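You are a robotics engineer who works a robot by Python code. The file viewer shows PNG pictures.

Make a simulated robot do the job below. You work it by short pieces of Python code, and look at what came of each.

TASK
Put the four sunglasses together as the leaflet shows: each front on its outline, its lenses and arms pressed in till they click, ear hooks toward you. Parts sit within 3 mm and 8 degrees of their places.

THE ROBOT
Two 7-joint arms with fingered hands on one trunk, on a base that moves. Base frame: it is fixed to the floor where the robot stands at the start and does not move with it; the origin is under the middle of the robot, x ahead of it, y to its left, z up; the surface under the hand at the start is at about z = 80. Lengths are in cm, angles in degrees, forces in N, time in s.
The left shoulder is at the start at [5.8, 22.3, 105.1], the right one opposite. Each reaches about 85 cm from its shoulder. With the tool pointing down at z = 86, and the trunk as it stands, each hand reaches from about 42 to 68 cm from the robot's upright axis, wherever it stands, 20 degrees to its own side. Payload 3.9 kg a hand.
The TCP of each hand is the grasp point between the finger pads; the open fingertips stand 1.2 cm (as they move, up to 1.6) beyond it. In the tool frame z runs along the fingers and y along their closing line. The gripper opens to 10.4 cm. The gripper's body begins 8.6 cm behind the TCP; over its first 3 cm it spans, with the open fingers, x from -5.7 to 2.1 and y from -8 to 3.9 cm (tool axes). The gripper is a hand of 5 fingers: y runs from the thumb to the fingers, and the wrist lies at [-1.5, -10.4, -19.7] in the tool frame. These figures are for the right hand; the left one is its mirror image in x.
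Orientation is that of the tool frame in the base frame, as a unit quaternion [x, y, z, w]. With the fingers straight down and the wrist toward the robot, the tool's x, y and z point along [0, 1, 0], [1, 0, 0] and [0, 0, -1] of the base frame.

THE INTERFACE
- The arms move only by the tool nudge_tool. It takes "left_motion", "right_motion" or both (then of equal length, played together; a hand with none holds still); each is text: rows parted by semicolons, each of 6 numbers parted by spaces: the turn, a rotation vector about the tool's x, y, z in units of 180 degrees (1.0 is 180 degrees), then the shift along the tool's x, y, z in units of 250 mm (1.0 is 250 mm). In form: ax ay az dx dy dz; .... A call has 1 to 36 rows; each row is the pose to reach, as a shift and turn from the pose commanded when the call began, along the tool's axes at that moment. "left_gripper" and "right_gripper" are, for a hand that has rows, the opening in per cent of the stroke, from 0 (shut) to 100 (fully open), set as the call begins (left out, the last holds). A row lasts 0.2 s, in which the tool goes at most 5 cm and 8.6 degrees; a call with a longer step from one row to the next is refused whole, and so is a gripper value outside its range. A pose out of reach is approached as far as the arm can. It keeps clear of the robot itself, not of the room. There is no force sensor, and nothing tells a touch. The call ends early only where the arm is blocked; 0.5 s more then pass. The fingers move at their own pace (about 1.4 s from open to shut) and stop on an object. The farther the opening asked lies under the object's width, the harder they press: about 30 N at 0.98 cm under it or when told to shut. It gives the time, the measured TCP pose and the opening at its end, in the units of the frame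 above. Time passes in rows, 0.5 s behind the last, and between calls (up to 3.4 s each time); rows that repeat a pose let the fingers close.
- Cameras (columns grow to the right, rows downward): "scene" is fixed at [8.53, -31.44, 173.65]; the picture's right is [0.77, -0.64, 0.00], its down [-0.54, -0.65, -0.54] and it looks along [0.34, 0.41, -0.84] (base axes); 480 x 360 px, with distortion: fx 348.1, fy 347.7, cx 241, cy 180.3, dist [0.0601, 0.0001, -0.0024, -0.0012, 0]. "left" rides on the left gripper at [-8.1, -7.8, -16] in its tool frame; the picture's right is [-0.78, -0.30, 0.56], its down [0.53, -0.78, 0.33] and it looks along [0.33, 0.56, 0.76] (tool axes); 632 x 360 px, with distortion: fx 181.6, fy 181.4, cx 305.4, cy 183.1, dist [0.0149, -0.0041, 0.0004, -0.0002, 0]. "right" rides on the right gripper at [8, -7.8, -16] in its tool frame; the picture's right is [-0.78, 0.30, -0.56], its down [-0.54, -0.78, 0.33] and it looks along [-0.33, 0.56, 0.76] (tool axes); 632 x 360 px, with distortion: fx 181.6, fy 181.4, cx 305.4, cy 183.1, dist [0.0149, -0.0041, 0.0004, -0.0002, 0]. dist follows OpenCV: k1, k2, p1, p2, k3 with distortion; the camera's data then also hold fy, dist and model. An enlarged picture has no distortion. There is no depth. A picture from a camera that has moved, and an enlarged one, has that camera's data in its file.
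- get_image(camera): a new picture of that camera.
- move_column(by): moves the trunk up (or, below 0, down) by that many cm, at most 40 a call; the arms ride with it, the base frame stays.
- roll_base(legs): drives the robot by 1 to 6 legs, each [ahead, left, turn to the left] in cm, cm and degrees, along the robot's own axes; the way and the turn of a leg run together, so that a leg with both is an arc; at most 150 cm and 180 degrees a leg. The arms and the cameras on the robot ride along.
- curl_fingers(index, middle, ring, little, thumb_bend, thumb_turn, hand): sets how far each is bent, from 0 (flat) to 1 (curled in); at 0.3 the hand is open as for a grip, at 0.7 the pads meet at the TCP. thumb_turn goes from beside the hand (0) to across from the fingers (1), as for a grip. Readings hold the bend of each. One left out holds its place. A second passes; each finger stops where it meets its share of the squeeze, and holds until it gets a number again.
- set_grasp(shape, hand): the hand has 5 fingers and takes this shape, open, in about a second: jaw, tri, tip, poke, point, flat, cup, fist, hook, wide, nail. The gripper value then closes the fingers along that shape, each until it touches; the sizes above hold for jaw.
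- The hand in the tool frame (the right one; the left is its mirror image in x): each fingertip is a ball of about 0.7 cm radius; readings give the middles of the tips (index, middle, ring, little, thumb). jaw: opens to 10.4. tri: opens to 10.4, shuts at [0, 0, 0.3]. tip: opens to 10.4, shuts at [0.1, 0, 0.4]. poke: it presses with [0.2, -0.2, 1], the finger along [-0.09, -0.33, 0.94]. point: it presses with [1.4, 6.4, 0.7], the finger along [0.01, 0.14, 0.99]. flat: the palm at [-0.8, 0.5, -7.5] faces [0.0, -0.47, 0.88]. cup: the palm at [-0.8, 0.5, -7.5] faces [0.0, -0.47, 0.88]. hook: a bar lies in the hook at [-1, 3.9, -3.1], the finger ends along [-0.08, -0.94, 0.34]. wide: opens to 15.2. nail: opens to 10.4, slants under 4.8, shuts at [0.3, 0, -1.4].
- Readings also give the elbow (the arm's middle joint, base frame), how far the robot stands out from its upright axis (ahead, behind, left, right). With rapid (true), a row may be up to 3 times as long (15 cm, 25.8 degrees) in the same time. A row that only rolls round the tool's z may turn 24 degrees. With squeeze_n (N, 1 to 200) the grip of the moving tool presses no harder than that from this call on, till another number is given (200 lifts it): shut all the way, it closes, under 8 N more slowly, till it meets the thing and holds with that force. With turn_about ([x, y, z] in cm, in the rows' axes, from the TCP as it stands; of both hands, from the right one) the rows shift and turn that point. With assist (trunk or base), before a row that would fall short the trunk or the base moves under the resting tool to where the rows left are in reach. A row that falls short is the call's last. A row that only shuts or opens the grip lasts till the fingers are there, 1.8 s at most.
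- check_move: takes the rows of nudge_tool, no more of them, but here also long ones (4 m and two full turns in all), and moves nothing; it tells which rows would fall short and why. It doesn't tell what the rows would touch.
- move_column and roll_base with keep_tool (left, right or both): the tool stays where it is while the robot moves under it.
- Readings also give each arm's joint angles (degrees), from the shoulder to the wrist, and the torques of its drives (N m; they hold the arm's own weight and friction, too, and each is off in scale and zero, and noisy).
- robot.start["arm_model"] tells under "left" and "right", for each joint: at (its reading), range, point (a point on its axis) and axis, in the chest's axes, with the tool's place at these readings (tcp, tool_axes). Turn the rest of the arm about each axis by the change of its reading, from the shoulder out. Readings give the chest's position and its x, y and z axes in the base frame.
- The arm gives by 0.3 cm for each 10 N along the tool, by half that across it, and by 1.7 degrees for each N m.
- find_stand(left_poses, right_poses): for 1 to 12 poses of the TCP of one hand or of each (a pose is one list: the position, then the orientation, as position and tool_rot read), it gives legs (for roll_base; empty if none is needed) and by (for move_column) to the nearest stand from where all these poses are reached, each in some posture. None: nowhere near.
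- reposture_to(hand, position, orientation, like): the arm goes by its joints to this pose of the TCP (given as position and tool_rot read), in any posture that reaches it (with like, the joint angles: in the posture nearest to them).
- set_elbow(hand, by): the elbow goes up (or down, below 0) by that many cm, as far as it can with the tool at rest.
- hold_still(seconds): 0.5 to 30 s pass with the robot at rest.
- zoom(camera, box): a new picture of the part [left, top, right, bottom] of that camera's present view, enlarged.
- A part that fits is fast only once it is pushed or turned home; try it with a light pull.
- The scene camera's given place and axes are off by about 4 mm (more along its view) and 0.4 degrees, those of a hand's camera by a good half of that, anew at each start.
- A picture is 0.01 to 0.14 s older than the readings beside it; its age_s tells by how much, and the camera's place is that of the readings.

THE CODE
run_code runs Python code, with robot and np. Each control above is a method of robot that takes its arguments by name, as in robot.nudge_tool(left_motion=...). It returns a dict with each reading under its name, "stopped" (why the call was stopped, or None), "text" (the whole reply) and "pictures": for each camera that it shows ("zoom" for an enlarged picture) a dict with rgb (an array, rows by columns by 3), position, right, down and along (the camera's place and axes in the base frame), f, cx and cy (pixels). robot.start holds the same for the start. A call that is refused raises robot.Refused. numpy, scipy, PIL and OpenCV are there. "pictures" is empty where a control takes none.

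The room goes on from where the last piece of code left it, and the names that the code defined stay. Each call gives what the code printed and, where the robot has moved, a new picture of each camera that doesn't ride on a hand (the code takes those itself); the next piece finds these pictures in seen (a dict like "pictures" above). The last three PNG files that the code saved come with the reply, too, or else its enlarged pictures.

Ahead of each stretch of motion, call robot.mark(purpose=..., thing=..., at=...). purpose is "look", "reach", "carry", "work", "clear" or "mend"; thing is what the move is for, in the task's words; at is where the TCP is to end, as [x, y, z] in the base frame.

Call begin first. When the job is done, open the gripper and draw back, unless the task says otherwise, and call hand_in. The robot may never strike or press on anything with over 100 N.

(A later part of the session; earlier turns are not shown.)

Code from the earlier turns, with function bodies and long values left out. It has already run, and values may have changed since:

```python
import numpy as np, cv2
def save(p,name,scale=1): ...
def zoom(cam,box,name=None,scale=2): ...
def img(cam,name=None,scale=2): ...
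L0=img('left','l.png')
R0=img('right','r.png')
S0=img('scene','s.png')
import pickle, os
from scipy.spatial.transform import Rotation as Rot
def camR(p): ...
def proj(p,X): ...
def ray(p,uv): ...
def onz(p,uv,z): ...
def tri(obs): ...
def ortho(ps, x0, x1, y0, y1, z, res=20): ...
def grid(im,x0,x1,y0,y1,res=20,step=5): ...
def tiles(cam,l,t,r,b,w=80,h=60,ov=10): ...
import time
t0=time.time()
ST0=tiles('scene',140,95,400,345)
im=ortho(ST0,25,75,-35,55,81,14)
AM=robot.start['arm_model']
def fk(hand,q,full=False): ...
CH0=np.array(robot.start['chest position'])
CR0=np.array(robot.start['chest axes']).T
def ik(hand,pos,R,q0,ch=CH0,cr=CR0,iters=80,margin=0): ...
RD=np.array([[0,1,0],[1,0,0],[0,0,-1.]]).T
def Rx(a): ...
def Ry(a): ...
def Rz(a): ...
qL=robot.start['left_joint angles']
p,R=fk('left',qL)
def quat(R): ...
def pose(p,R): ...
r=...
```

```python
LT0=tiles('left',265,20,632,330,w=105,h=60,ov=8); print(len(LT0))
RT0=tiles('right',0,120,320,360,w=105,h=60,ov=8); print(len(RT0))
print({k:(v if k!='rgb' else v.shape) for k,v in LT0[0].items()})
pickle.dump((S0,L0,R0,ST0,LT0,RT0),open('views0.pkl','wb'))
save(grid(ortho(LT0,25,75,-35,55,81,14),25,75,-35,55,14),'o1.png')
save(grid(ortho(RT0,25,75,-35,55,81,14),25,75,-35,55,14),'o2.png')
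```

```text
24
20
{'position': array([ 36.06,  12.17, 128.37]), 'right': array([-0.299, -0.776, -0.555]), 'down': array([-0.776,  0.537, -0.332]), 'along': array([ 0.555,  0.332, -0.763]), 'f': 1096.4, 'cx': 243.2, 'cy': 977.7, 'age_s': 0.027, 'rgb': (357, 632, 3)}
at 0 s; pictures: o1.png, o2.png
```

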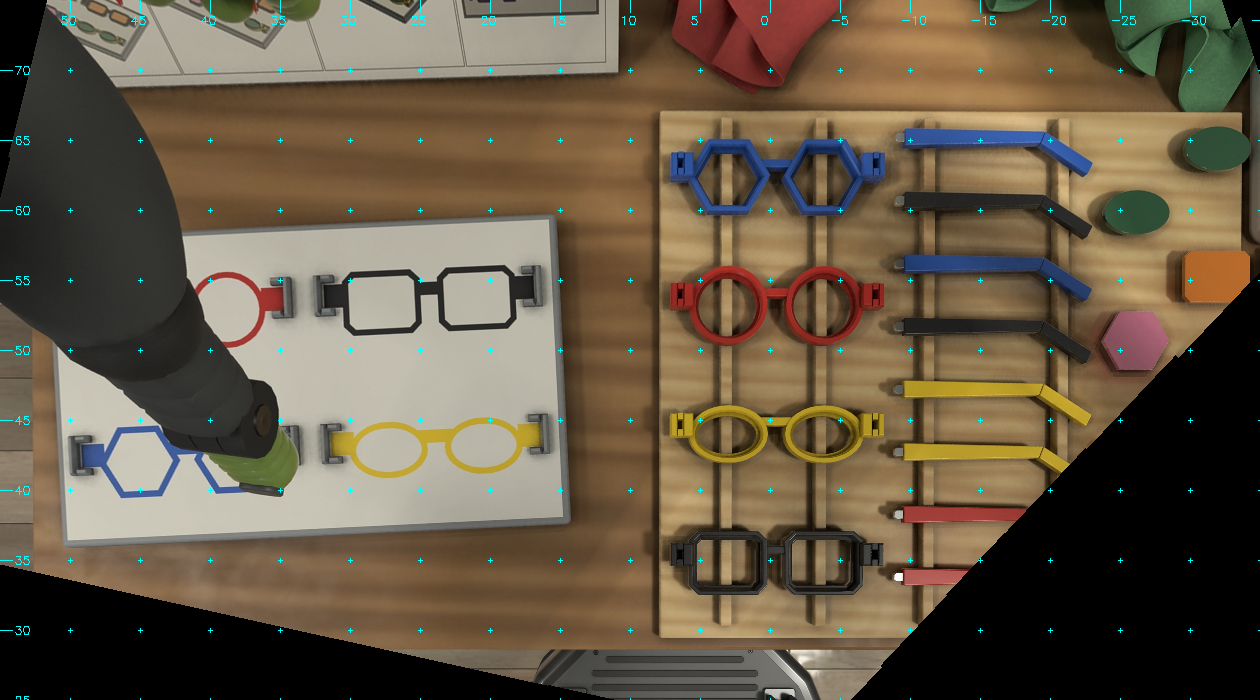

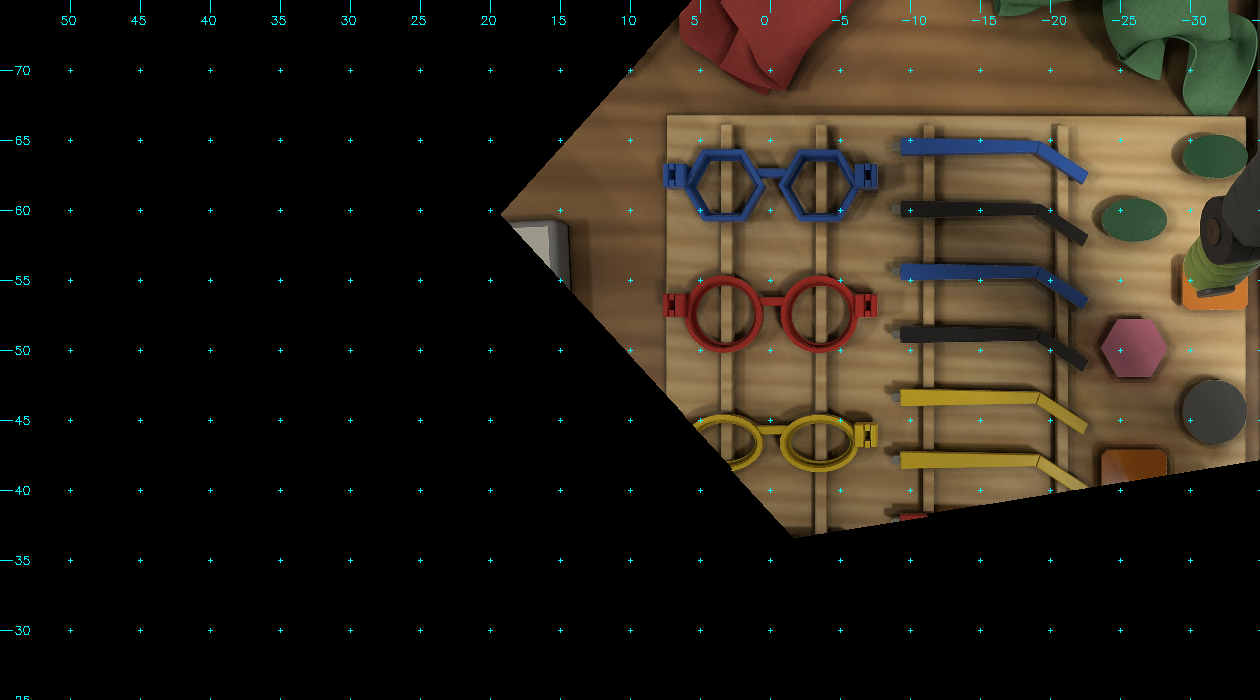

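```python
def tri3(box,z,res,name,offs=((-1.1,0),(0,0),(-0.2,0)),horiz=False,srcs=None):
    ims=[]
    for ps,o in zip(srcs or (ST0,LT0,RT0),offs):
        b=(box[0]+o[0],box[1]+o[0],box[2]+o[1],box[3]+o[1])
        ims.append(grid(ortho(ps,*b,z,res),*b,res,1))
    save(np.hstack(ims) if horiz else np.vstack(ims),name)
tri3((49.5,56.5,-8.5,8.5),81.7,60,'o1.png',offs=((-0.7,0.3),(0,0),(-0.1,0)))
tri3((44,52,-24,-8),81.7,60,'o2.png',offs=((-0.7,0.3),(0,0),(-0.1,0)))
tri3((47,63,-30,-22),81.7,60,'o3.png',offs=((-0.7,0.3),(0,0),(-0.1,0)),horiz=True)
```

```text
at 0 s; pictures: o1.png, o2.png, o3.png
```

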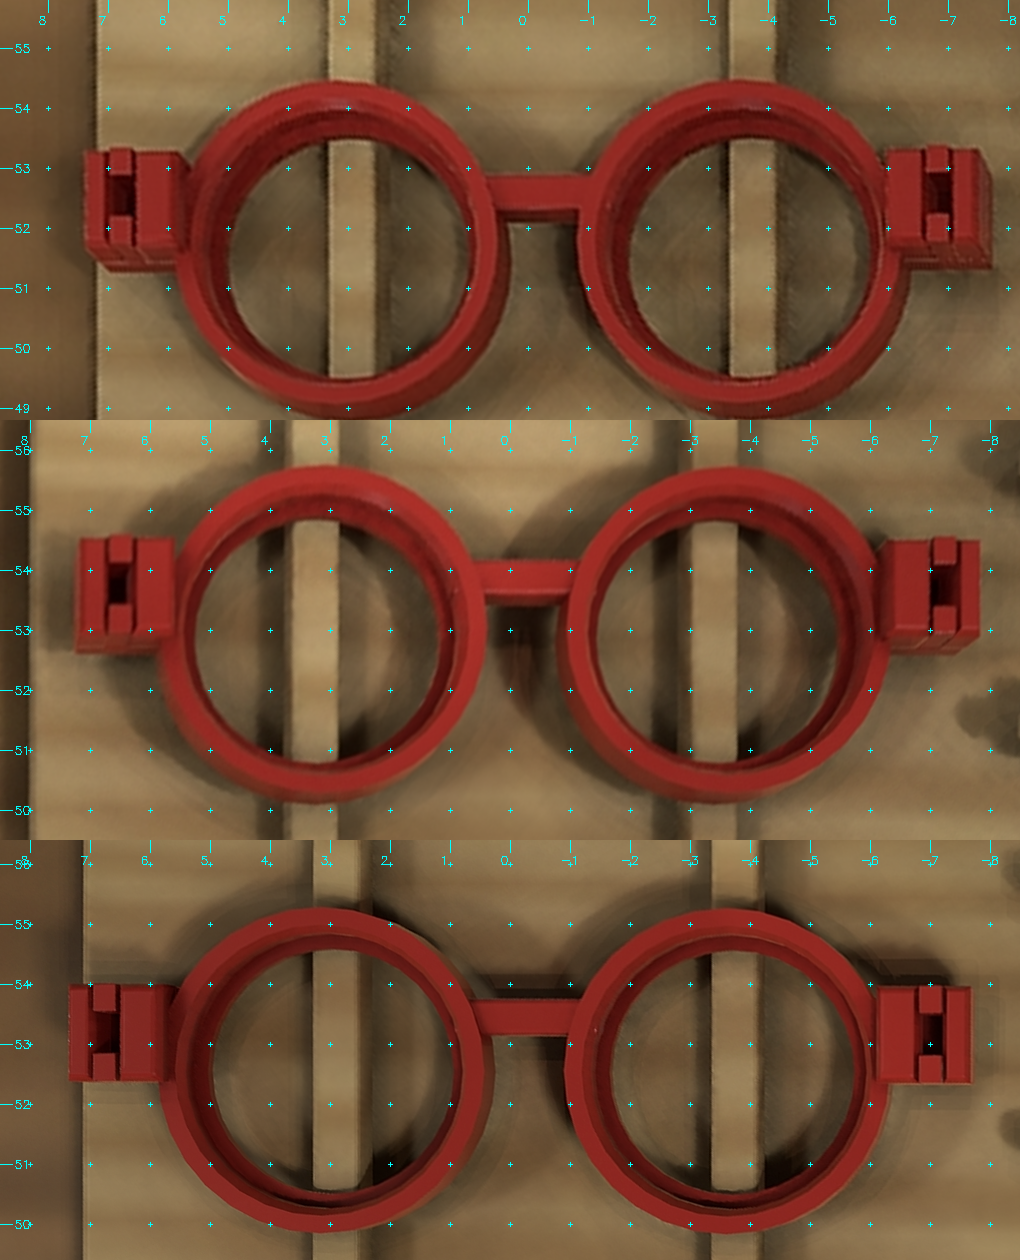

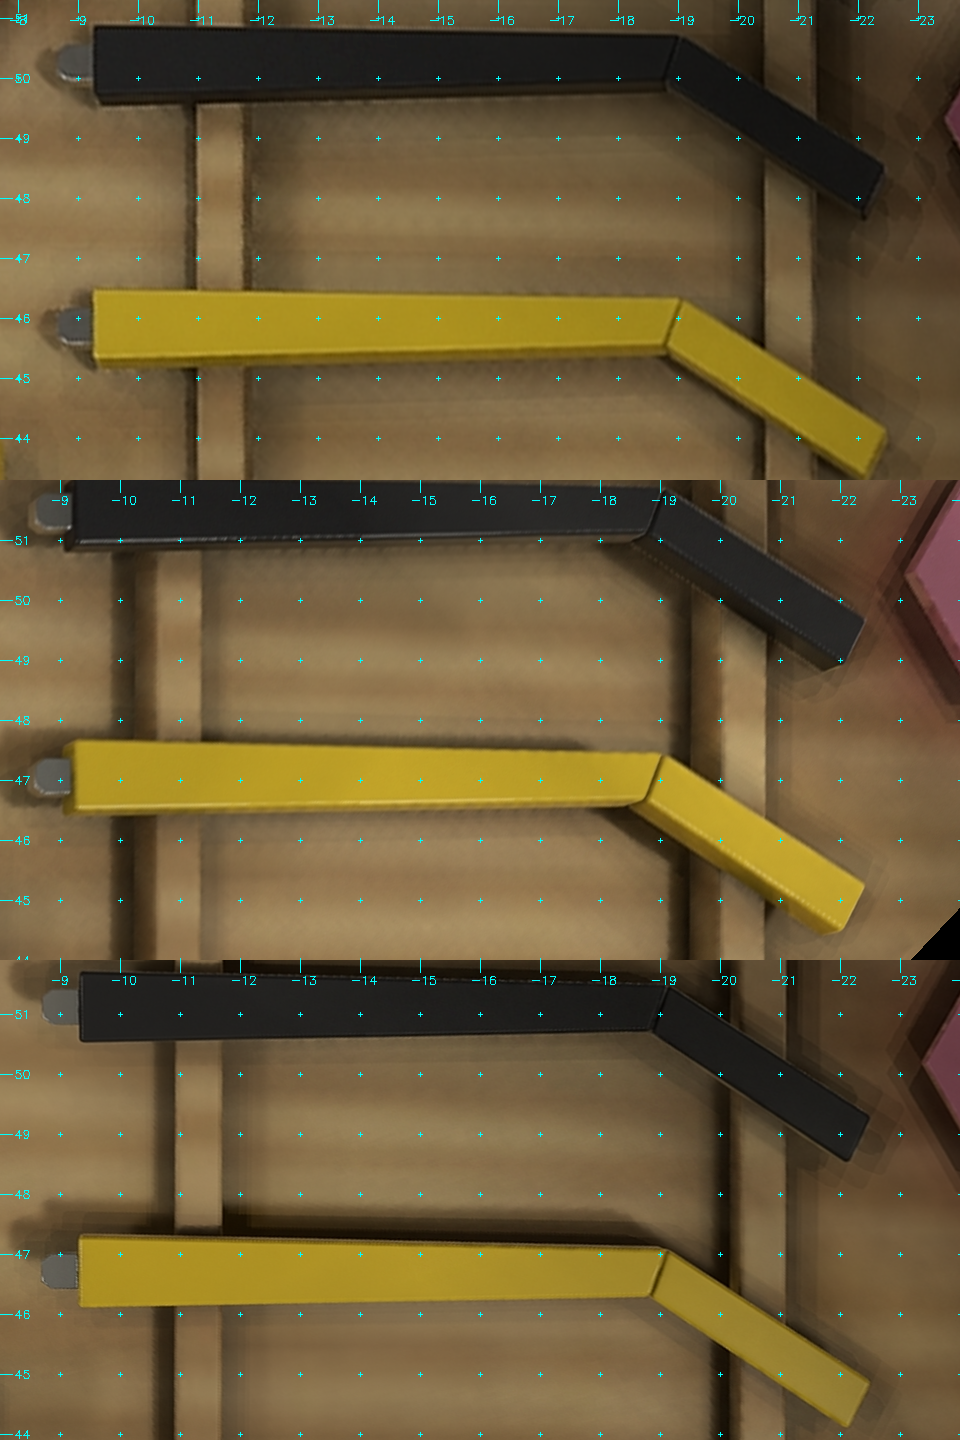

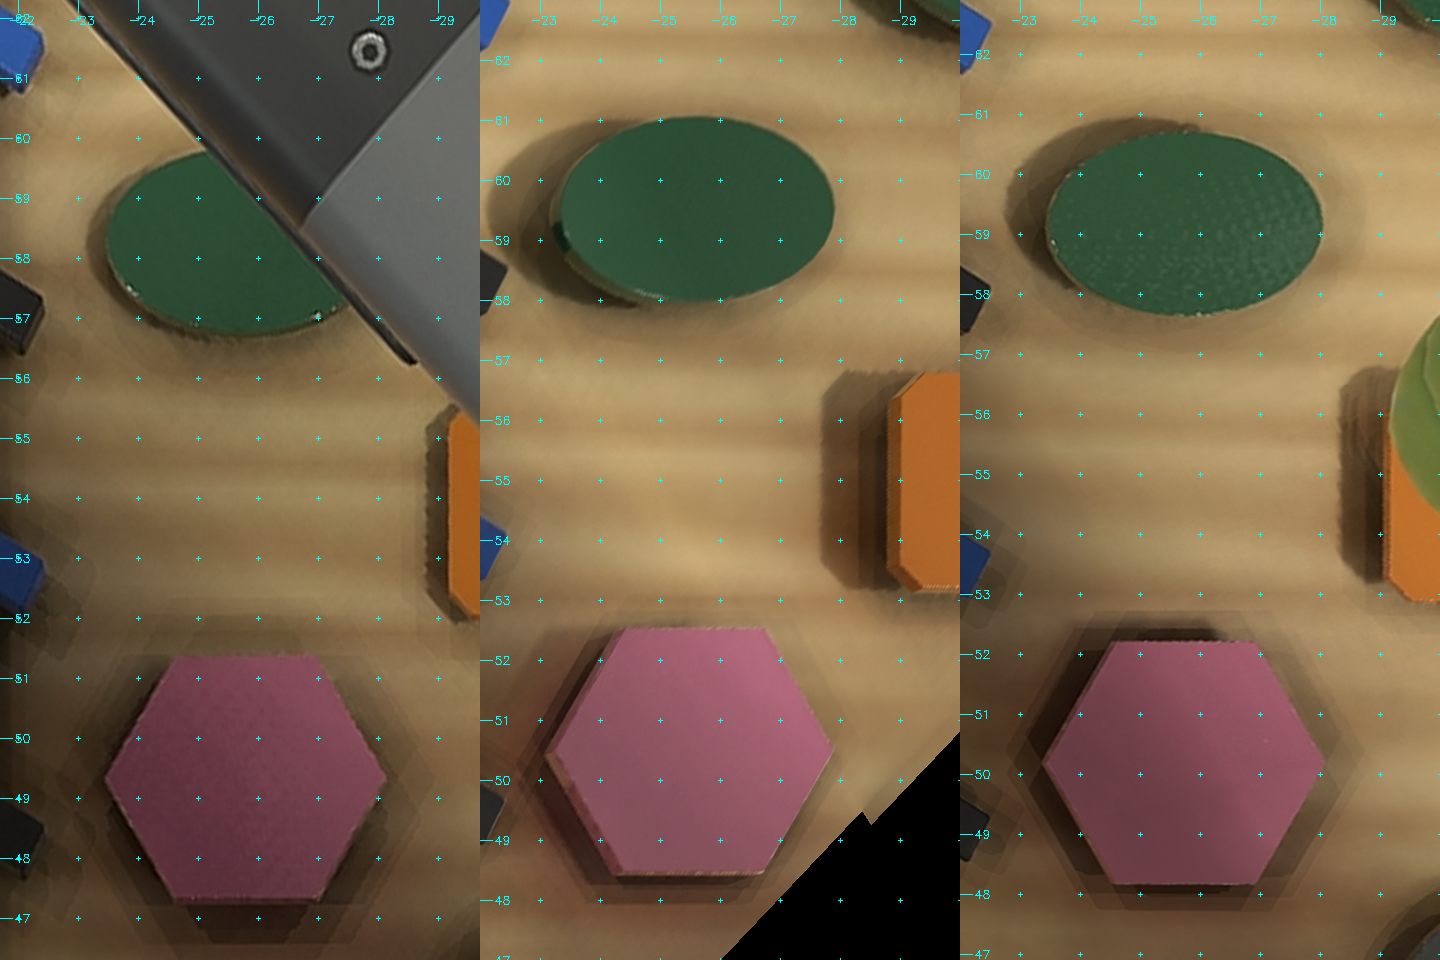

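```python
tri3((58.5,65.5,-8.5,8.5),81.7,60,'o1.png',offs=((-0.7,0.3),(0,0),(-0.1,0)))
tri3((31,48,-8.5,8.5),81.7,45,'o2.png',offs=((-0.7,0.3),(0,0)),horiz=True)
tri3((40,57,15,37),81.0,36,'o3.png',offs=((-1.2,0.0),(0,0)),horiz=True)
```

```text
at 0 s; pictures: o1.png, o2.png, o3.png
```

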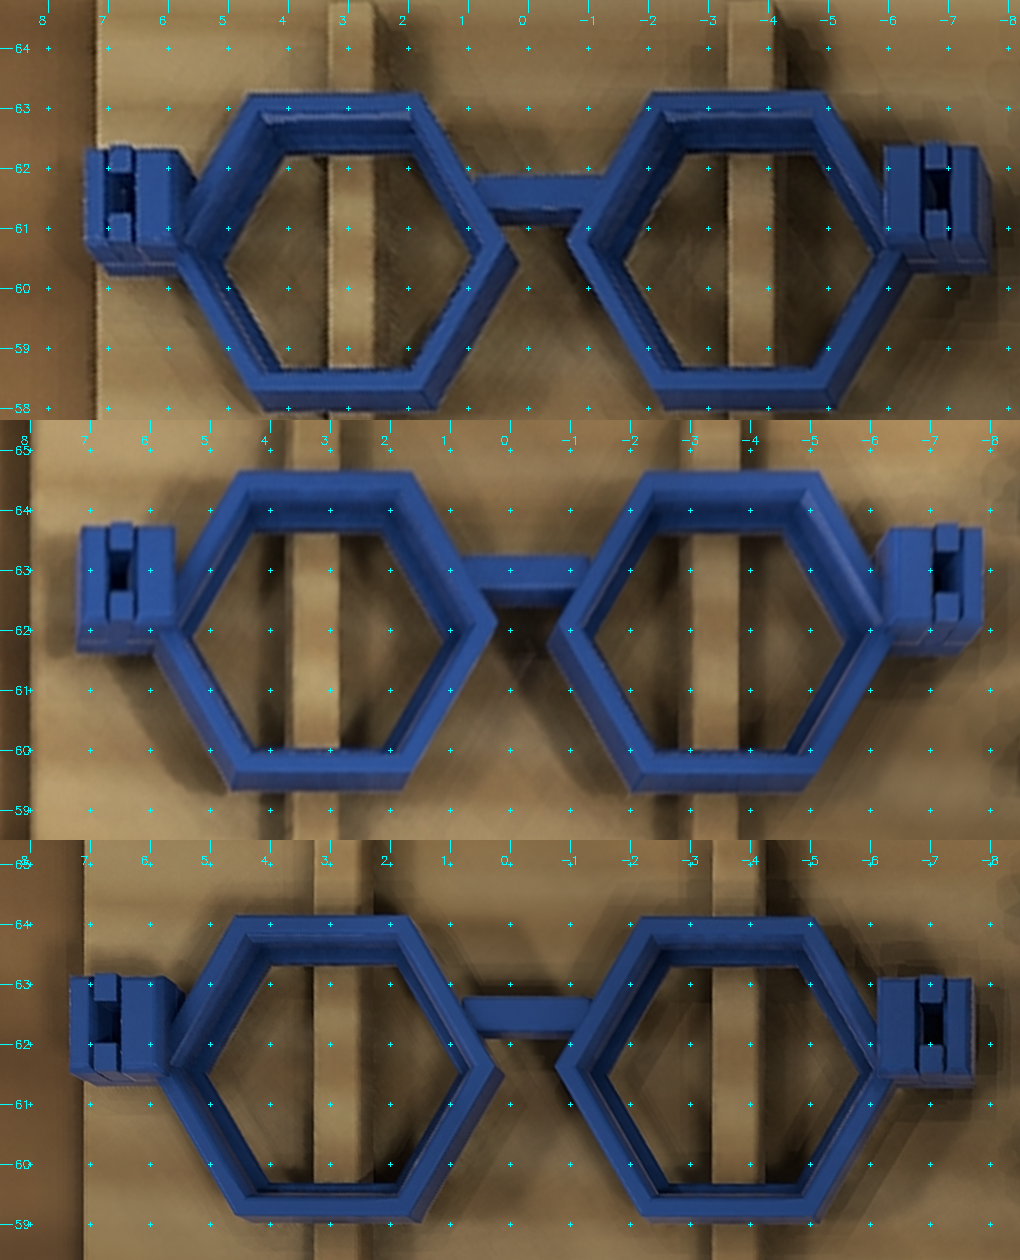

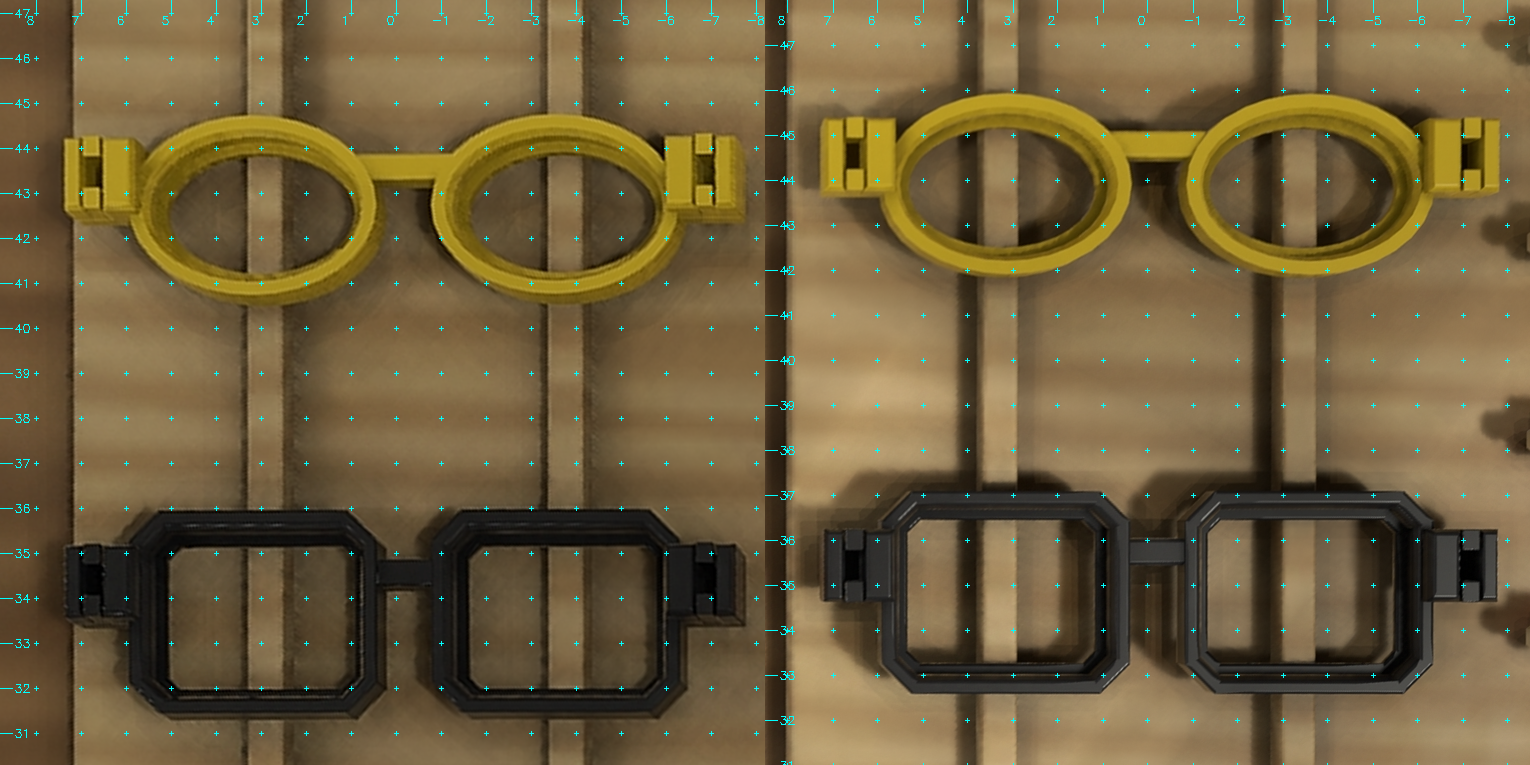

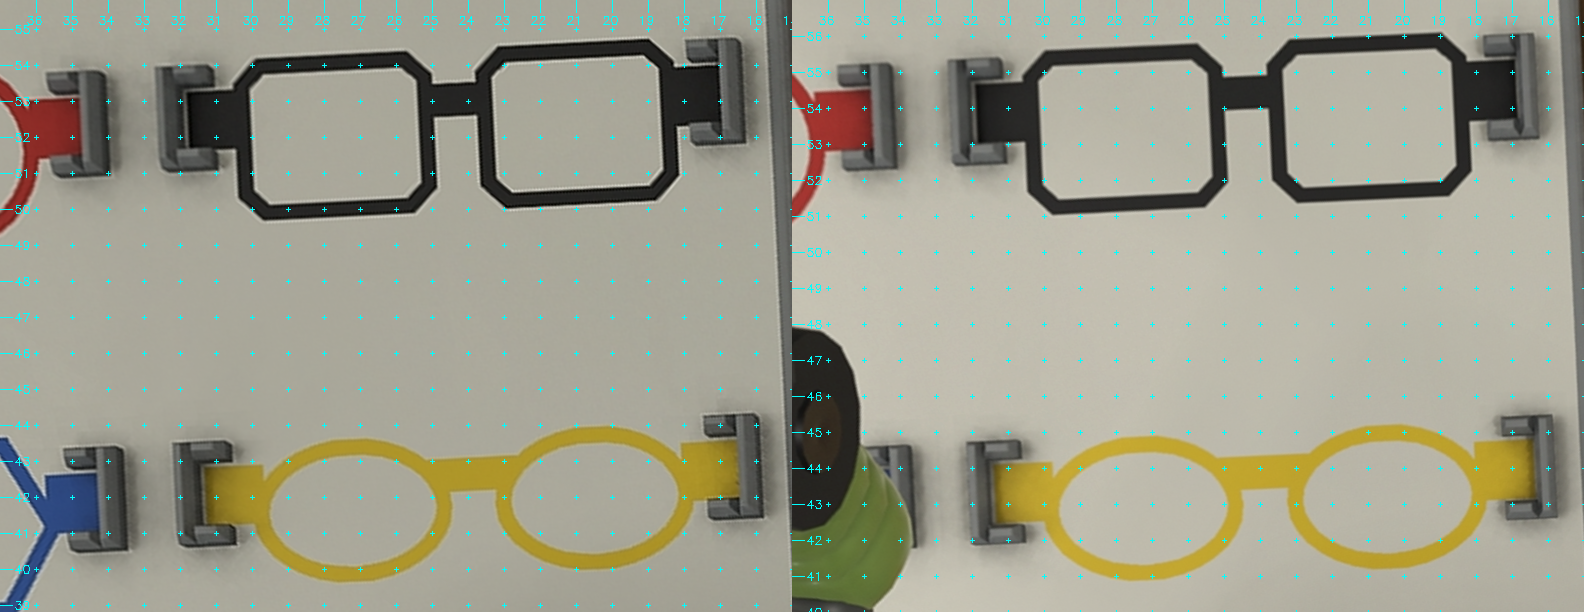

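```python
src=r'''
KIND={'red':'round','blue':'hex','yellow':'oval','black':'rect','dark':'round','pink':'hex','green':'oval','orange':'rect'}
DIM=dict(a=2.3,b_round=2.3,b_hex=2.0,b_oval=1.53,b_rect=1.8,a_hex=2.32,ch=0.45,ro=0.42,ri=-0.25,T=0.6,tl=0.15,yc=3.38,
         bx=0.8,by=7.5,H=0.9,k=0.35,pi=0.03,po=0.42,lt=0.3,w0=0.575,w1=0.39,AL=9.65,at=0.4,hk=3.85,ha=30.,pl=0.62,pw=0.3,pt=0.26)
def shp(kind,D,n=1):
    b=D['b_'+kind]; a=D['a']
    if kind in('round','oval'):
        t=np.linspace(0,2*np.pi,32*n,endpoint=False)+0.05
        if kind=='round': a=b
        P=np.c_[b*np.cos(t),a*np.sin(t)]; N=np.c_[np.cos(t)/b,np.sin(t)/a]; N/=np.linalg.norm(N,axis=1,keepdims=True); return P,N
    if kind=='hex':
        a=D['a_hex']; V=np.array([[b,-a/2],[b,a/2],[0,a],[-b,a/2],[-b,-a/2],[0,-a]]); cnt=[5]*6
    else:
        c=D['ch']; V=np.array([[b,-a+c],[b,a-c],[b-c,a],[-b+c,a],[-b,a-c],[-b,-a+c],[-b+c,-a],[b-c,-a]]); cnt=[8,1,6,1]*2
    return poly(V,[c*n for c in cnt])
def poly(V,cnt,m=0.12):
    P=[];N=[]
    for i in range(len(cnt)):
        if cnt[i]==0: continue
        A,B=V[i],V[(i+1)%len(V)]; d=(B-A)/np.linalg.norm(B-A)
        s=np.linspace(m,1-m,cnt[i]) if cnt[i]>1 else np.array([0.5])
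        P.append(A+(B-A)*s[:,None]); N.append(np.tile([d[1],-d[0]],(len(s),1)))
    return np.vstack(P),np.vstack(N)
def model(typ,col,D):
    # rows: x,y,nx,ny,zlo,zhi,tag ; normal points from the part's colour to the background
    k=KIND[col]; out=[]
    def add(P,N,lo,hi,tag=0): out.append(np.c_[P,N,np.full(len(P),lo),np.full(len(P),hi),np.full(len(P),tag)])
    if typ=='lens':
        P,N=shp(k,D); add(P,N,0,D['lt'])
    if typ in('front','print','front2'):
        P,N=shp(k,D); P0,N0=shp(k,DIM0); cx=D['k']*D['b_'+k]; c0=DIM0['k']*DIM0['b_'+k]
        fr=typ!='print'
        for s in (1,-1):
            keep=~((np.abs(P0[:,0]+0.42*N0[:,0]-c0)<np.where(P0[:,1]*s>0,1.25,0.75)))
            c=np.array([0,s*D['yc']])
            add((P+N*(D['ro'] if fr else D['po'])+c)[keep],N[keep],0,D['T'] if fr else 0)
            if typ=='front': add(P+N*D['ri']+c,-N,0,D['tl'],1)
            if typ=='print': add(P+N*D['pi']+c,-N,0,0,1)
            if fr:
                ys=s*np.array([6.75,7.0,7.25])
                for sx in (1,-1): add(np.c_[np.full(3,cx+sx*D['bx']),ys],np.tile([sx,0],(3,1)),0,D['H'],2)
                add(np.c_[cx+np.array([-0.4,-0.15,0.15,0.4]),np.full(4,s*D['by'])],np.tile([0,s],(4,1)),0,D['H'],2)
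    if typ=='arm':
        # origin: middle of the shoulder, mid thickness; peg toward +y, hook toward -x
        w0,w1,L=D['w0'],D['w1'],D['AL']; h=np.radians(D['ha']); d=np.array([-np.sin(h),-np.cos(h)]); n=np.array([np.cos(h),-np.sin(h)])
        c=np.array([0,-L]); m=w1*np.tan(h/2); e=c+d*D['hk']
        V=np.array([[-w0,0],[-w1,-L+m],e-n*w1,e+n*w1,[w1,-L-m],[w0,0]])
        P,N=poly(V,[20,7,3,7,20],0.06); P[27:30]=e+np.outer([-0.2,0,0.2],n); add(P,N,-D['at']/2,D['at']/2)
        add(np.c_[[-0.46,-0.4,0.4,0.46],np.zeros(4)],np.tile([0,1],(4,1)),-D['at']/2,D['at']/2,3)
    return np.vstack(out)
DIM0=dict(DIM)
def feat(c,col,bg):
    c=c.astype(np.float32); s=c.sum(-1)+25; R,G,B=c[...,0],c[...,1],c[...,2]
    if bg=='white' and col in('black','dark'): return -np.sqrt(s)/30
    if col=='red': return (R-G)/s
    if col=='orange': return (R-0.5*G-1.0*B)/s
    if col=='blue': return (B-R)/s
    if col=='yellow': return (G-B)/s
    if col in('black','dark'): return (B-R)/s-np.sqrt(s)/100
    if col=='green': return (G-R)/s*1.5
    if col=='pink': return (B-G)/s*1.5
def sample(ts,xy):
    sh=xy.shape[:-1]; xy=xy.reshape(-1,2); best=np.zeros(len(xy)); out=np.zeros((len(xy),3),np.float32)
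    for p in ts:
        if p.get('dist') is not None:
            k1,k2,p1,p2,k3=p['dist']; x,y=xy.T; r2=x*x+y*y; s=1+k1*r2+k2*r2**2
            u=p['f']*(x*s+2*p1*x*y+p2*(r2+2*x*x))+p['cx']; v=p['fy']*(y*s+p1*(r2+2*y*y)+2*p2*x*y)+p['cy']
        else: u=p['f']*xy[:,0]+p['cx']; v=p['f']*xy[:,1]+p['cy']
        h,w=p['rgb'].shape[:2]; m=np.minimum(np.minimum(u,w-1-u),np.minimum(v,h-1-v))
        m=np.where(m>1,np.minimum(m,30)*1e-3+p['f']/100,0); i=np.where(m>best)[0]
        if len(i)==0: continue
        best[i]=m[i]; u0=np.floor(u[i]).astype(int); v0=np.floor(v[i]).astype(int); a=(u[i]-u0)[:,None]; b=(v[i]-v0)[:,None]; I=p['rgb']
        out[i]=(I[v0,u0]*(1-a)+I[v0,u0+1]*a)*(1-b)+(I[v0+1,u0]*(1-a)+I[v0+1,u0+1]*a)*b
    return out.reshape(sh+(3,)),(best>0).reshape(sh)
CORR={'scene':np.zeros(6),'left':np.zeros(6),'right':np.zeros(6)}
def mkview(cam,ts,name=''):
    return dict(cam=cam,ts=ts,C=np.array(ts[0]['position'],float),R=camR(ts[0]),d=np.zeros(6),name=name)
def vpose(v,corr=None,d=None):
    c=(CORR[v['cam']] if corr is None else corr)+(v['d'] if d is None else d)
    return v['C']+v['R'].T@c[:3], Rot.from_rotvec(np.radians(c[3:])).as_matrix()@v['R']
def vts(v):
    C,R=vpose(v); return [dict(t,position=C,right=R[0],down=R[1],along=R[2]) for t in v['ts']]
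def nproj(C,R,X):
    c=(X-C)@R.T; return c[...,:2]/c[...,2:3]
def oR(o,ps=None):
    ps=o['p'] if ps is None else ps
    return Rot.from_rotvec(np.radians(ps[3:6])).as_matrix()@o.get('R0',np.eye(3))
def opts(o,C,D,ps=None,side=None):
    ps=o['p'] if ps is None else ps
    M=model(o['typ'],o['col'],D); R=oR(o,ps); cl=R.T@(C-ps[:3])
    if side is None:
        side=((cl[:2]-M[:,:2])*M[:,2:4]).sum(1)>0
        if cl[2]<0: side=~side
    P=np.c_[M[:,:2],np.where(side,M[:,4],M[:,5])]@R.T+ps[:3]
    return P,np.c_[M[:,2:4],np.zeros(len(M))]@R.T,side,M[:,6]
from scipy.ndimage import gaussian_filter1d
def measure(v,o,rad=0.25,thr=0.06):
    C,R=vpose(v); P,N,side,tag=opts(o,C,DIM); Tn=np.cross(oR(o)[:,2],N)
    dist=(P-C)@R[2]; x=nproj(C,R,P); t=nproj(C,R,P+0.01*Tn)-x; t/=np.linalg.norm(t,axis=1,keepdims=True)
    n=np.c_[t[:,1],-t[:,0]]; n*=np.sign(((nproj(C,R,P+0.01*N)-x)*n).sum(1))[:,None]
    f=max(p['f'] for p in v['ts']); dm=np.median(dist); K=int(rad/abs(dm)*f*2)+8; s=np.arange(-K,K+1)*0.5/f
    xy=x[:,None,None,:]+s[None,:,None,None]*n[:,None,None,:]+(np.array([-1.5,0,1.5])/f)[None,None,:,None]*t[:,None,None,:]
    c,ok=sample(v['ts'],xy); c=c.mean(2); F=feat(c,o['col'],o.get('bg','wood'))
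    g=-gaussian_filter1d(F,2.0,axis=1,order=1,mode='nearest'); gi=g.copy(); gi[:,:6]=-1; gi[:,-6:]=-1
    j=gi.argmax(1); ar=np.arange(len(j)); y0,y1,y2=g[ar,j-1],g[ar,j],g[ar,j+1]
    sub=np.clip(0.5*(y0-y2)/np.minimum(y0-2*y1+y2,-1e-9),-1,1)
    step=F[ar,j-5]-F[ar,j+5]
    good=ok.all((1,2))&(dist>3)&(step>thr)&(y1>=y0)&(y1>=y2)
    if good.sum()>3: good&=F[ar,j-5]>np.percentile(F[ar,j-5][good],70)-0.6*np.percentile(step[good],70)
    obs=x+((j+sub-K)*0.5/f)[:,None]*n
    return dict(v=v,o=o,obs=obs[good],n=n[good],idx=np.where(good)[0],side=side,dist=dist[good],tot=len(P))
def mres(m,C,R,D,ps):
    P=opts(m['o'],C,D,ps,m['side'])[0][m['idx']]
    return ((nproj(C,R,P)-m['obs'])*m['n']).sum(1)*m['dist']
def solve(ms,objs,cams=(),views=(),dims=(),sig=0.03,vs=(0.03,0.05),extra=None):
    # free: objs (their 'free' indices), camera corrections, per-view corrections, dimensions
    sl={};x0=[];pri=[];cen=[]
    def reg(key,val,s,c=None):
        sl[key]=slice(len(x0),len(x0)+len(val)); x0.extend(val); pri.extend(s); cen.extend(val if c is None else c)
    for o in objs:
        fr=o.get('free',[0,1,2,5]); reg(id(o),list(o['p'][fr]),list(np.array(o.get('sig',[5,5,5,20,20,20.]))[fr]),list(o.get('pri',o['p'])[fr]))
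    for c in cams: reg(c,list(CORR[c]),[0.4,0.4,0.6,0.4,0.4,0.4] if c=='scene' else [0.15,0.15,0.2,0.2,0.2,0.2],[0]*6)
    for v in views: reg(id(v),list(v['d']),[vs[0]]*3+[vs[1]]*3,[0]*6)
    for k in dims: reg(k,[DIM[k]],[0.2 if k!='ha' else 3],[DIM0[k]])
    x=np.array(x0,float);pri=np.array(pri,float);cen=np.array(cen,float)
    def one(m,x):
        o,v=m['o'],m['v']; ps=o['p'].copy()
        if id(o) in sl: ps[o.get('free',[0,1,2,5])]=x[sl[id(o)]]
        D=DIM if not dims else dict(DIM,**{k:x[sl[k]][0] for k in dims})
        C,R=vpose(v,x[sl[v['cam']]] if v['cam'] in sl else None,x[sl[id(v)]] if id(v) in sl else None)
        return mres(m,C,R,D,ps)
    ms=[m for m in ms if len(m['idx'])>2]
    for it in range(5):
        Hs=np.diag(1/pri**2); g=(x-cen)/pri**2
        for m in ms:
            if it in(0,2):
                ii=np.concatenate([np.arange(len(x))[sl[k]] for k in [id(m['o']),m['v']['cam'],id(m['v'])]+list(dims) if k in sl]+[np.zeros(0,int)]).astype(int)
                r=one(m,x); J=np.zeros((len(r),len(ii)))
                for a,i in enumerate(ii):
                    xx=x.copy(); xx[i]+=1e-3; J[:,a]=(one(m,xx)-r)/1e-3
                m['J']=J; m['ii']=ii
            r=one(m,x); J=m['J']; ii=m['ii']; s=sig*m['v'].get('s',1)
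            w=1/(1+(r/(s*(3 if it<2 else 1.5)))**2)/s**2/4
            Hs[np.ix_(ii,ii)]+=J.T@(J*w[:,None]); g[ii]+=J.T@(w*r)
        x=x-np.linalg.solve(Hs,g)
    sd=np.sqrt(np.diag(np.linalg.inv(Hs)))
    for m in ms: m['r']=one(m,x)
    for o in objs: o['p'][o.get('free',[0,1,2,5])]=x[sl[id(o)]]; o['sd']=sd[sl[id(o)]]
    for c in cams: CORR[c]=x[sl[c]].copy()
    for v in views: v['d']=x[sl[id(v)]].copy()
    for k in dims: DIM[k]=float(x[sl[k]][0])
    return ms
def rep(ms): return ' '.join('%s/%s %d/%d %.3f;'%(m['o']['name'],m['v']['name'] or m['v']['cam'],len(m['idx']),m['tot'],np.median(np.abs(m['r']))) for m in ms)
def crop(v,X,half,size=480,objs=(),ms=(),pts=()):
    # upright perspective crop about the world point X
    C,R=vpose(v); a=np.array(X,float)-C; L=np.linalg.norm(a); a/=L
    up=np.array([0,0,1.]) if abs(a[2])<0.95 else np.array([1.,0,0]); r=np.cross(a,up); r/=np.linalg.norm(r); d=np.cross(a,r); R2=np.array([r,d,a])
    hw,hh=(half,half) if np.isscalar(half) else half; f=size/2*L/hw; W=size;Hh=int(size*hh/hw)
    uu,vv=np.meshgrid((np.arange(W)-W/2)/f,(np.arange(Hh)-Hh/2)/f); c=np.stack([uu,vv,np.ones_like(uu)],-1)@R2@R.T
    im=np.ascontiguousarray(sample(v['ts'],c[...,:2]/c[...,2:])[0].astype(np.uint8))
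    def dot(Xs,col,rad=1):
        for q in nproj(C,R2,np.atleast_2d(Xs))*f+[W/2,Hh/2]:
            if np.abs(q).max()<5000: cv2.circle(im,(int(q[0]*16),int(q[1]*16)),rad*16,col,-1,cv2.LINE_AA,4)
    for o in objs: dot(opts(o,C,DIM)[0],(0,255,255))
    for m in ms:
        if m['v'] is v and len(m['obs']): dot(C+np.c_[m['obs'],np.ones(len(m['obs']))]@R*10,(255,0,255))
    for p in pts: dot(np.array(p,float),(255,255,255),2)
    return im
'''
exec(src)
VS=mkview('scene',ST0,'S0'); VL=mkview('left',LT0,'L0'); VR=mkview('right',RT0,'R0')
OB={}
def mk(name,typ,col,x,y,z,yaw=0,bg='wood'):
    OB[name]=dict(name=name,typ=typ,col=col,p=np.array([x,y,z,0,0,yaw],float),bg=bg); return OB[name]
for c,x in [('blue',61.8),('red',52.75),('yellow',43.7),('black',34.7)]: mk('f_'+c,'front',c,x,-0.2,81.15)
mk('p_black','print','black',53.5,24.35,81,2.7,'white'); mk('p_yellow','print','yellow',43.0,23.85,81,2.7,'white')
mk('p_red','print','red',52.7,42.0,81,2.7,'white'); mk('p_blue','print','blue',42.2,41.5,81,2.7,'white')
for i,c in enumerate(['red','red','yellow','yellow','black','blue','black','blue']): mk('a%d'%i,'arm',c,33.5+4.455*i,-9.3,81.4)
for i,c in enumerate(['dark','pink','orange','dark','pink','orange','green','green']): mk('l%d'%i,'lens',c,32.35+4.5*i,[-25.7,-31.5][i%2],81.3)
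# starting values for the camera offsets
CORR['scene'][:3]=VS['R']@np.array([1.0,0.0,0]); CORR['left'][:3]=VL['R']@np.array([-0.2,0,0]); CORR['right'][:3]=VR['R']@np.array([0.15,0.05,0])
vis={'S0':[n for n in OB if n not in('l5','l6','l7','l1','a7')],'L0':['f_blue','f_red','f_yellow','f_black','p_black','p_yellow','a2','a3','a4','a5','a6','a7','l4','l5','l6','l7'],
     'R0':['f_blue','f_red','f_yellow','a2','a3','a4','a5','a6','a7','l3','l4','l6','l7']}
t0=time.time()
for rad,sg in [(0.45,0.12),(0.3,0.06),(0.2,0.03)]:
    ms=[measure(v,OB[n],rad) for v in (VS,VL,VR) for n in vis[v['name']]]
    ms=solve(ms,list(OB.values()),cams=['scene','left','right'],sig=sg)
print(time.time()-t0); print(rep(ms)); print(CORR)
for n,o in OB.items(): print(n,o['p'],o['sd'])
save(crop(VS,[48,-12,81],(27,24),1300,OB.values(),ms),'o1.png')
```

```text
5.949635028839111
f_blue/S0 124/124 0.057; f_red/S0 131/131 0.014; f_yellow/S0 124/124 0.040; f_black/S0 121/130 0.078; p_black/S0 110/110 0.014; p_yellow/S0 104/104 0.012; p_red/S0 103/111 0.026; p_blue/S0 104/104 0.033; a0/S0 61/61 0.022; a1/S0 61/61 0.021; a2/S0 60/61 0.017; a3/S0 61/61 0.012; a4/S0 60/61 0.077; a5/S0 61/61 0.019; a6/S0 61/61 0.038; l0/S0 32/32 0.015; l2/S0 16/32 0.024; l3/S0 32/32 0.058; l4/S0 30/30 0.017; f_blue/L0 124/124 0.072; f_red/L0 131/131 0.022; f_yellow/L0 124/124 0.056; f_black/L0 125/130 0.050; p_black/L0 110/110 0.022; p_yellow/L0 104/104 0.015; a2/L0 49/61 0.048; a3/L0 57/61 0.025; a4/L0 60/61 0.071; a5/L0 61/61 0.029; a6/L0 60/61 0.055; a7/L0 61/61 0.021; l4/L0 29/30 0.021; l5/L0 24/32 0.017; l6/L0 31/32 0.025; l7/L0 28/32 0.038; f_blue/R0 124/124 0.096; f_red/R0 124/131 0.032; f_yellow/R0 86/124 0.059; a2/R0 54/61 0.030; a3/R0 60/61 0.013; a4/R0 61/61 0.040; a5/R0 61/61 0.027; a6/R0 61/61 0.041; a7/R0 61/61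 0.037; l3/R0 32/32 0.064; l4/R0 30/30 0.016; l6/R0 32/32 0.029; l7/R0 32/32 0.030;
{'scene': array([ 0.48 , -0.141, -0.034, -0.23 , -0.094, -0.29 ]), 'left': array([ 0.024,  0.026, -0.105,  0.248, -0.174, -0.179]), 'right': array([-0.062, -0.017,  0.014,  0.025,  0.012,  0.006])}
f_blue [61.487 -0.224 81.338  0.     0.    -0.303] [0.142 0.128 0.132 0.157]
f_red [52.553 -0.209 81.26   0.     0.    -0.215] [0.142 0.123 0.128 0.15 ]
f_yellow [43.502 -0.183 81.354  0.     0.    -0.198] [0.142 0.121 0.126 0.151]
f_black [34.481 -0.157 81.631  0.     0.    -0.092] [0.142 0.122 0.128 0.153]
p_black [53.028 24.206 81.474  0.     0.     2.527] [0.154 0.125 0.145 0.162]
p_yellow [42.622 23.74  81.488  0.     0.     2.625] [0.153 0.122 0.139 0.157]
p_red [52.788 42.798 80.333  0.     0.     2.616] [0.204 0.215 0.293 0.218]
p_blue [41.484 40.657 82.485  0.     0.     2.577] [0.189 0.209 0.289 0.217]
a0 [33.378 -9.31  81.914  0.     0.    -0.541] [0.173 0.145 0.389 0.223]
a1 [37.762 -9.34  81.942  0.     0.    -0.443] [0.183 0.143 0.385 0.23 ]
a2 [42.299 -9.183 81.597  0.     0.    -0.3  ] [0.143 0.122 0.128 0.165]
a3 [46.706 -9.221 81.599  0.     0.    -0.329] [0.143 0.122 0.128 0.161]
a4 [51.173 -9.326 81.577  0.     0.    -0.782] [0.143 0.124 0.13  0.17 ]
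a5 [55.583 -9.27  81.43   0.     0.    -0.547] [0.143 0.125 0.131 0.169]
a6 [60.036 -9.326 81.489  0.     0.    -1.083] [0.144 0.128 0.134 0.173]
a7 [64.408 -9.287 81.488  0.     0.    -0.813] [0.146 0.131 0.142 0.197]
l0 [ 33.079 -25.533  77.367   0.      0.      0.87 ] [ 0.193  0.131  0.477 19.992]
l1 [ 36.85 -31.5   81.3    0.     0.     0.  ] [ 5.  5.  5. 20.]
l2 [ 41.451 -25.771  80.181   0.      0.     -0.961] [0.407 0.163 1.113 1.393]
l3 [ 45.656 -31.555  80.905   0.      0.      9.549] [ 0.158  0.126  0.136 19.938]
l4 [ 50.205 -25.813  81.111   0.      0.     -0.02 ] [0.152 0.125 0.132 0.615]
l5 [ 55.357 -32.988  79.519   0.      0.     -0.649] [0.211 0.337 0.377 1.075]
l6 [ 59.264 -25.89   80.979   0.      0.     -0.773] [0.153 0.134 0.145 0.968]
l7 [ 63.829 -31.739  80.876   0.      0.     -0.804] [0.16  0.145 0.157 1.037]
at 0 s; pictures: o1.png
```

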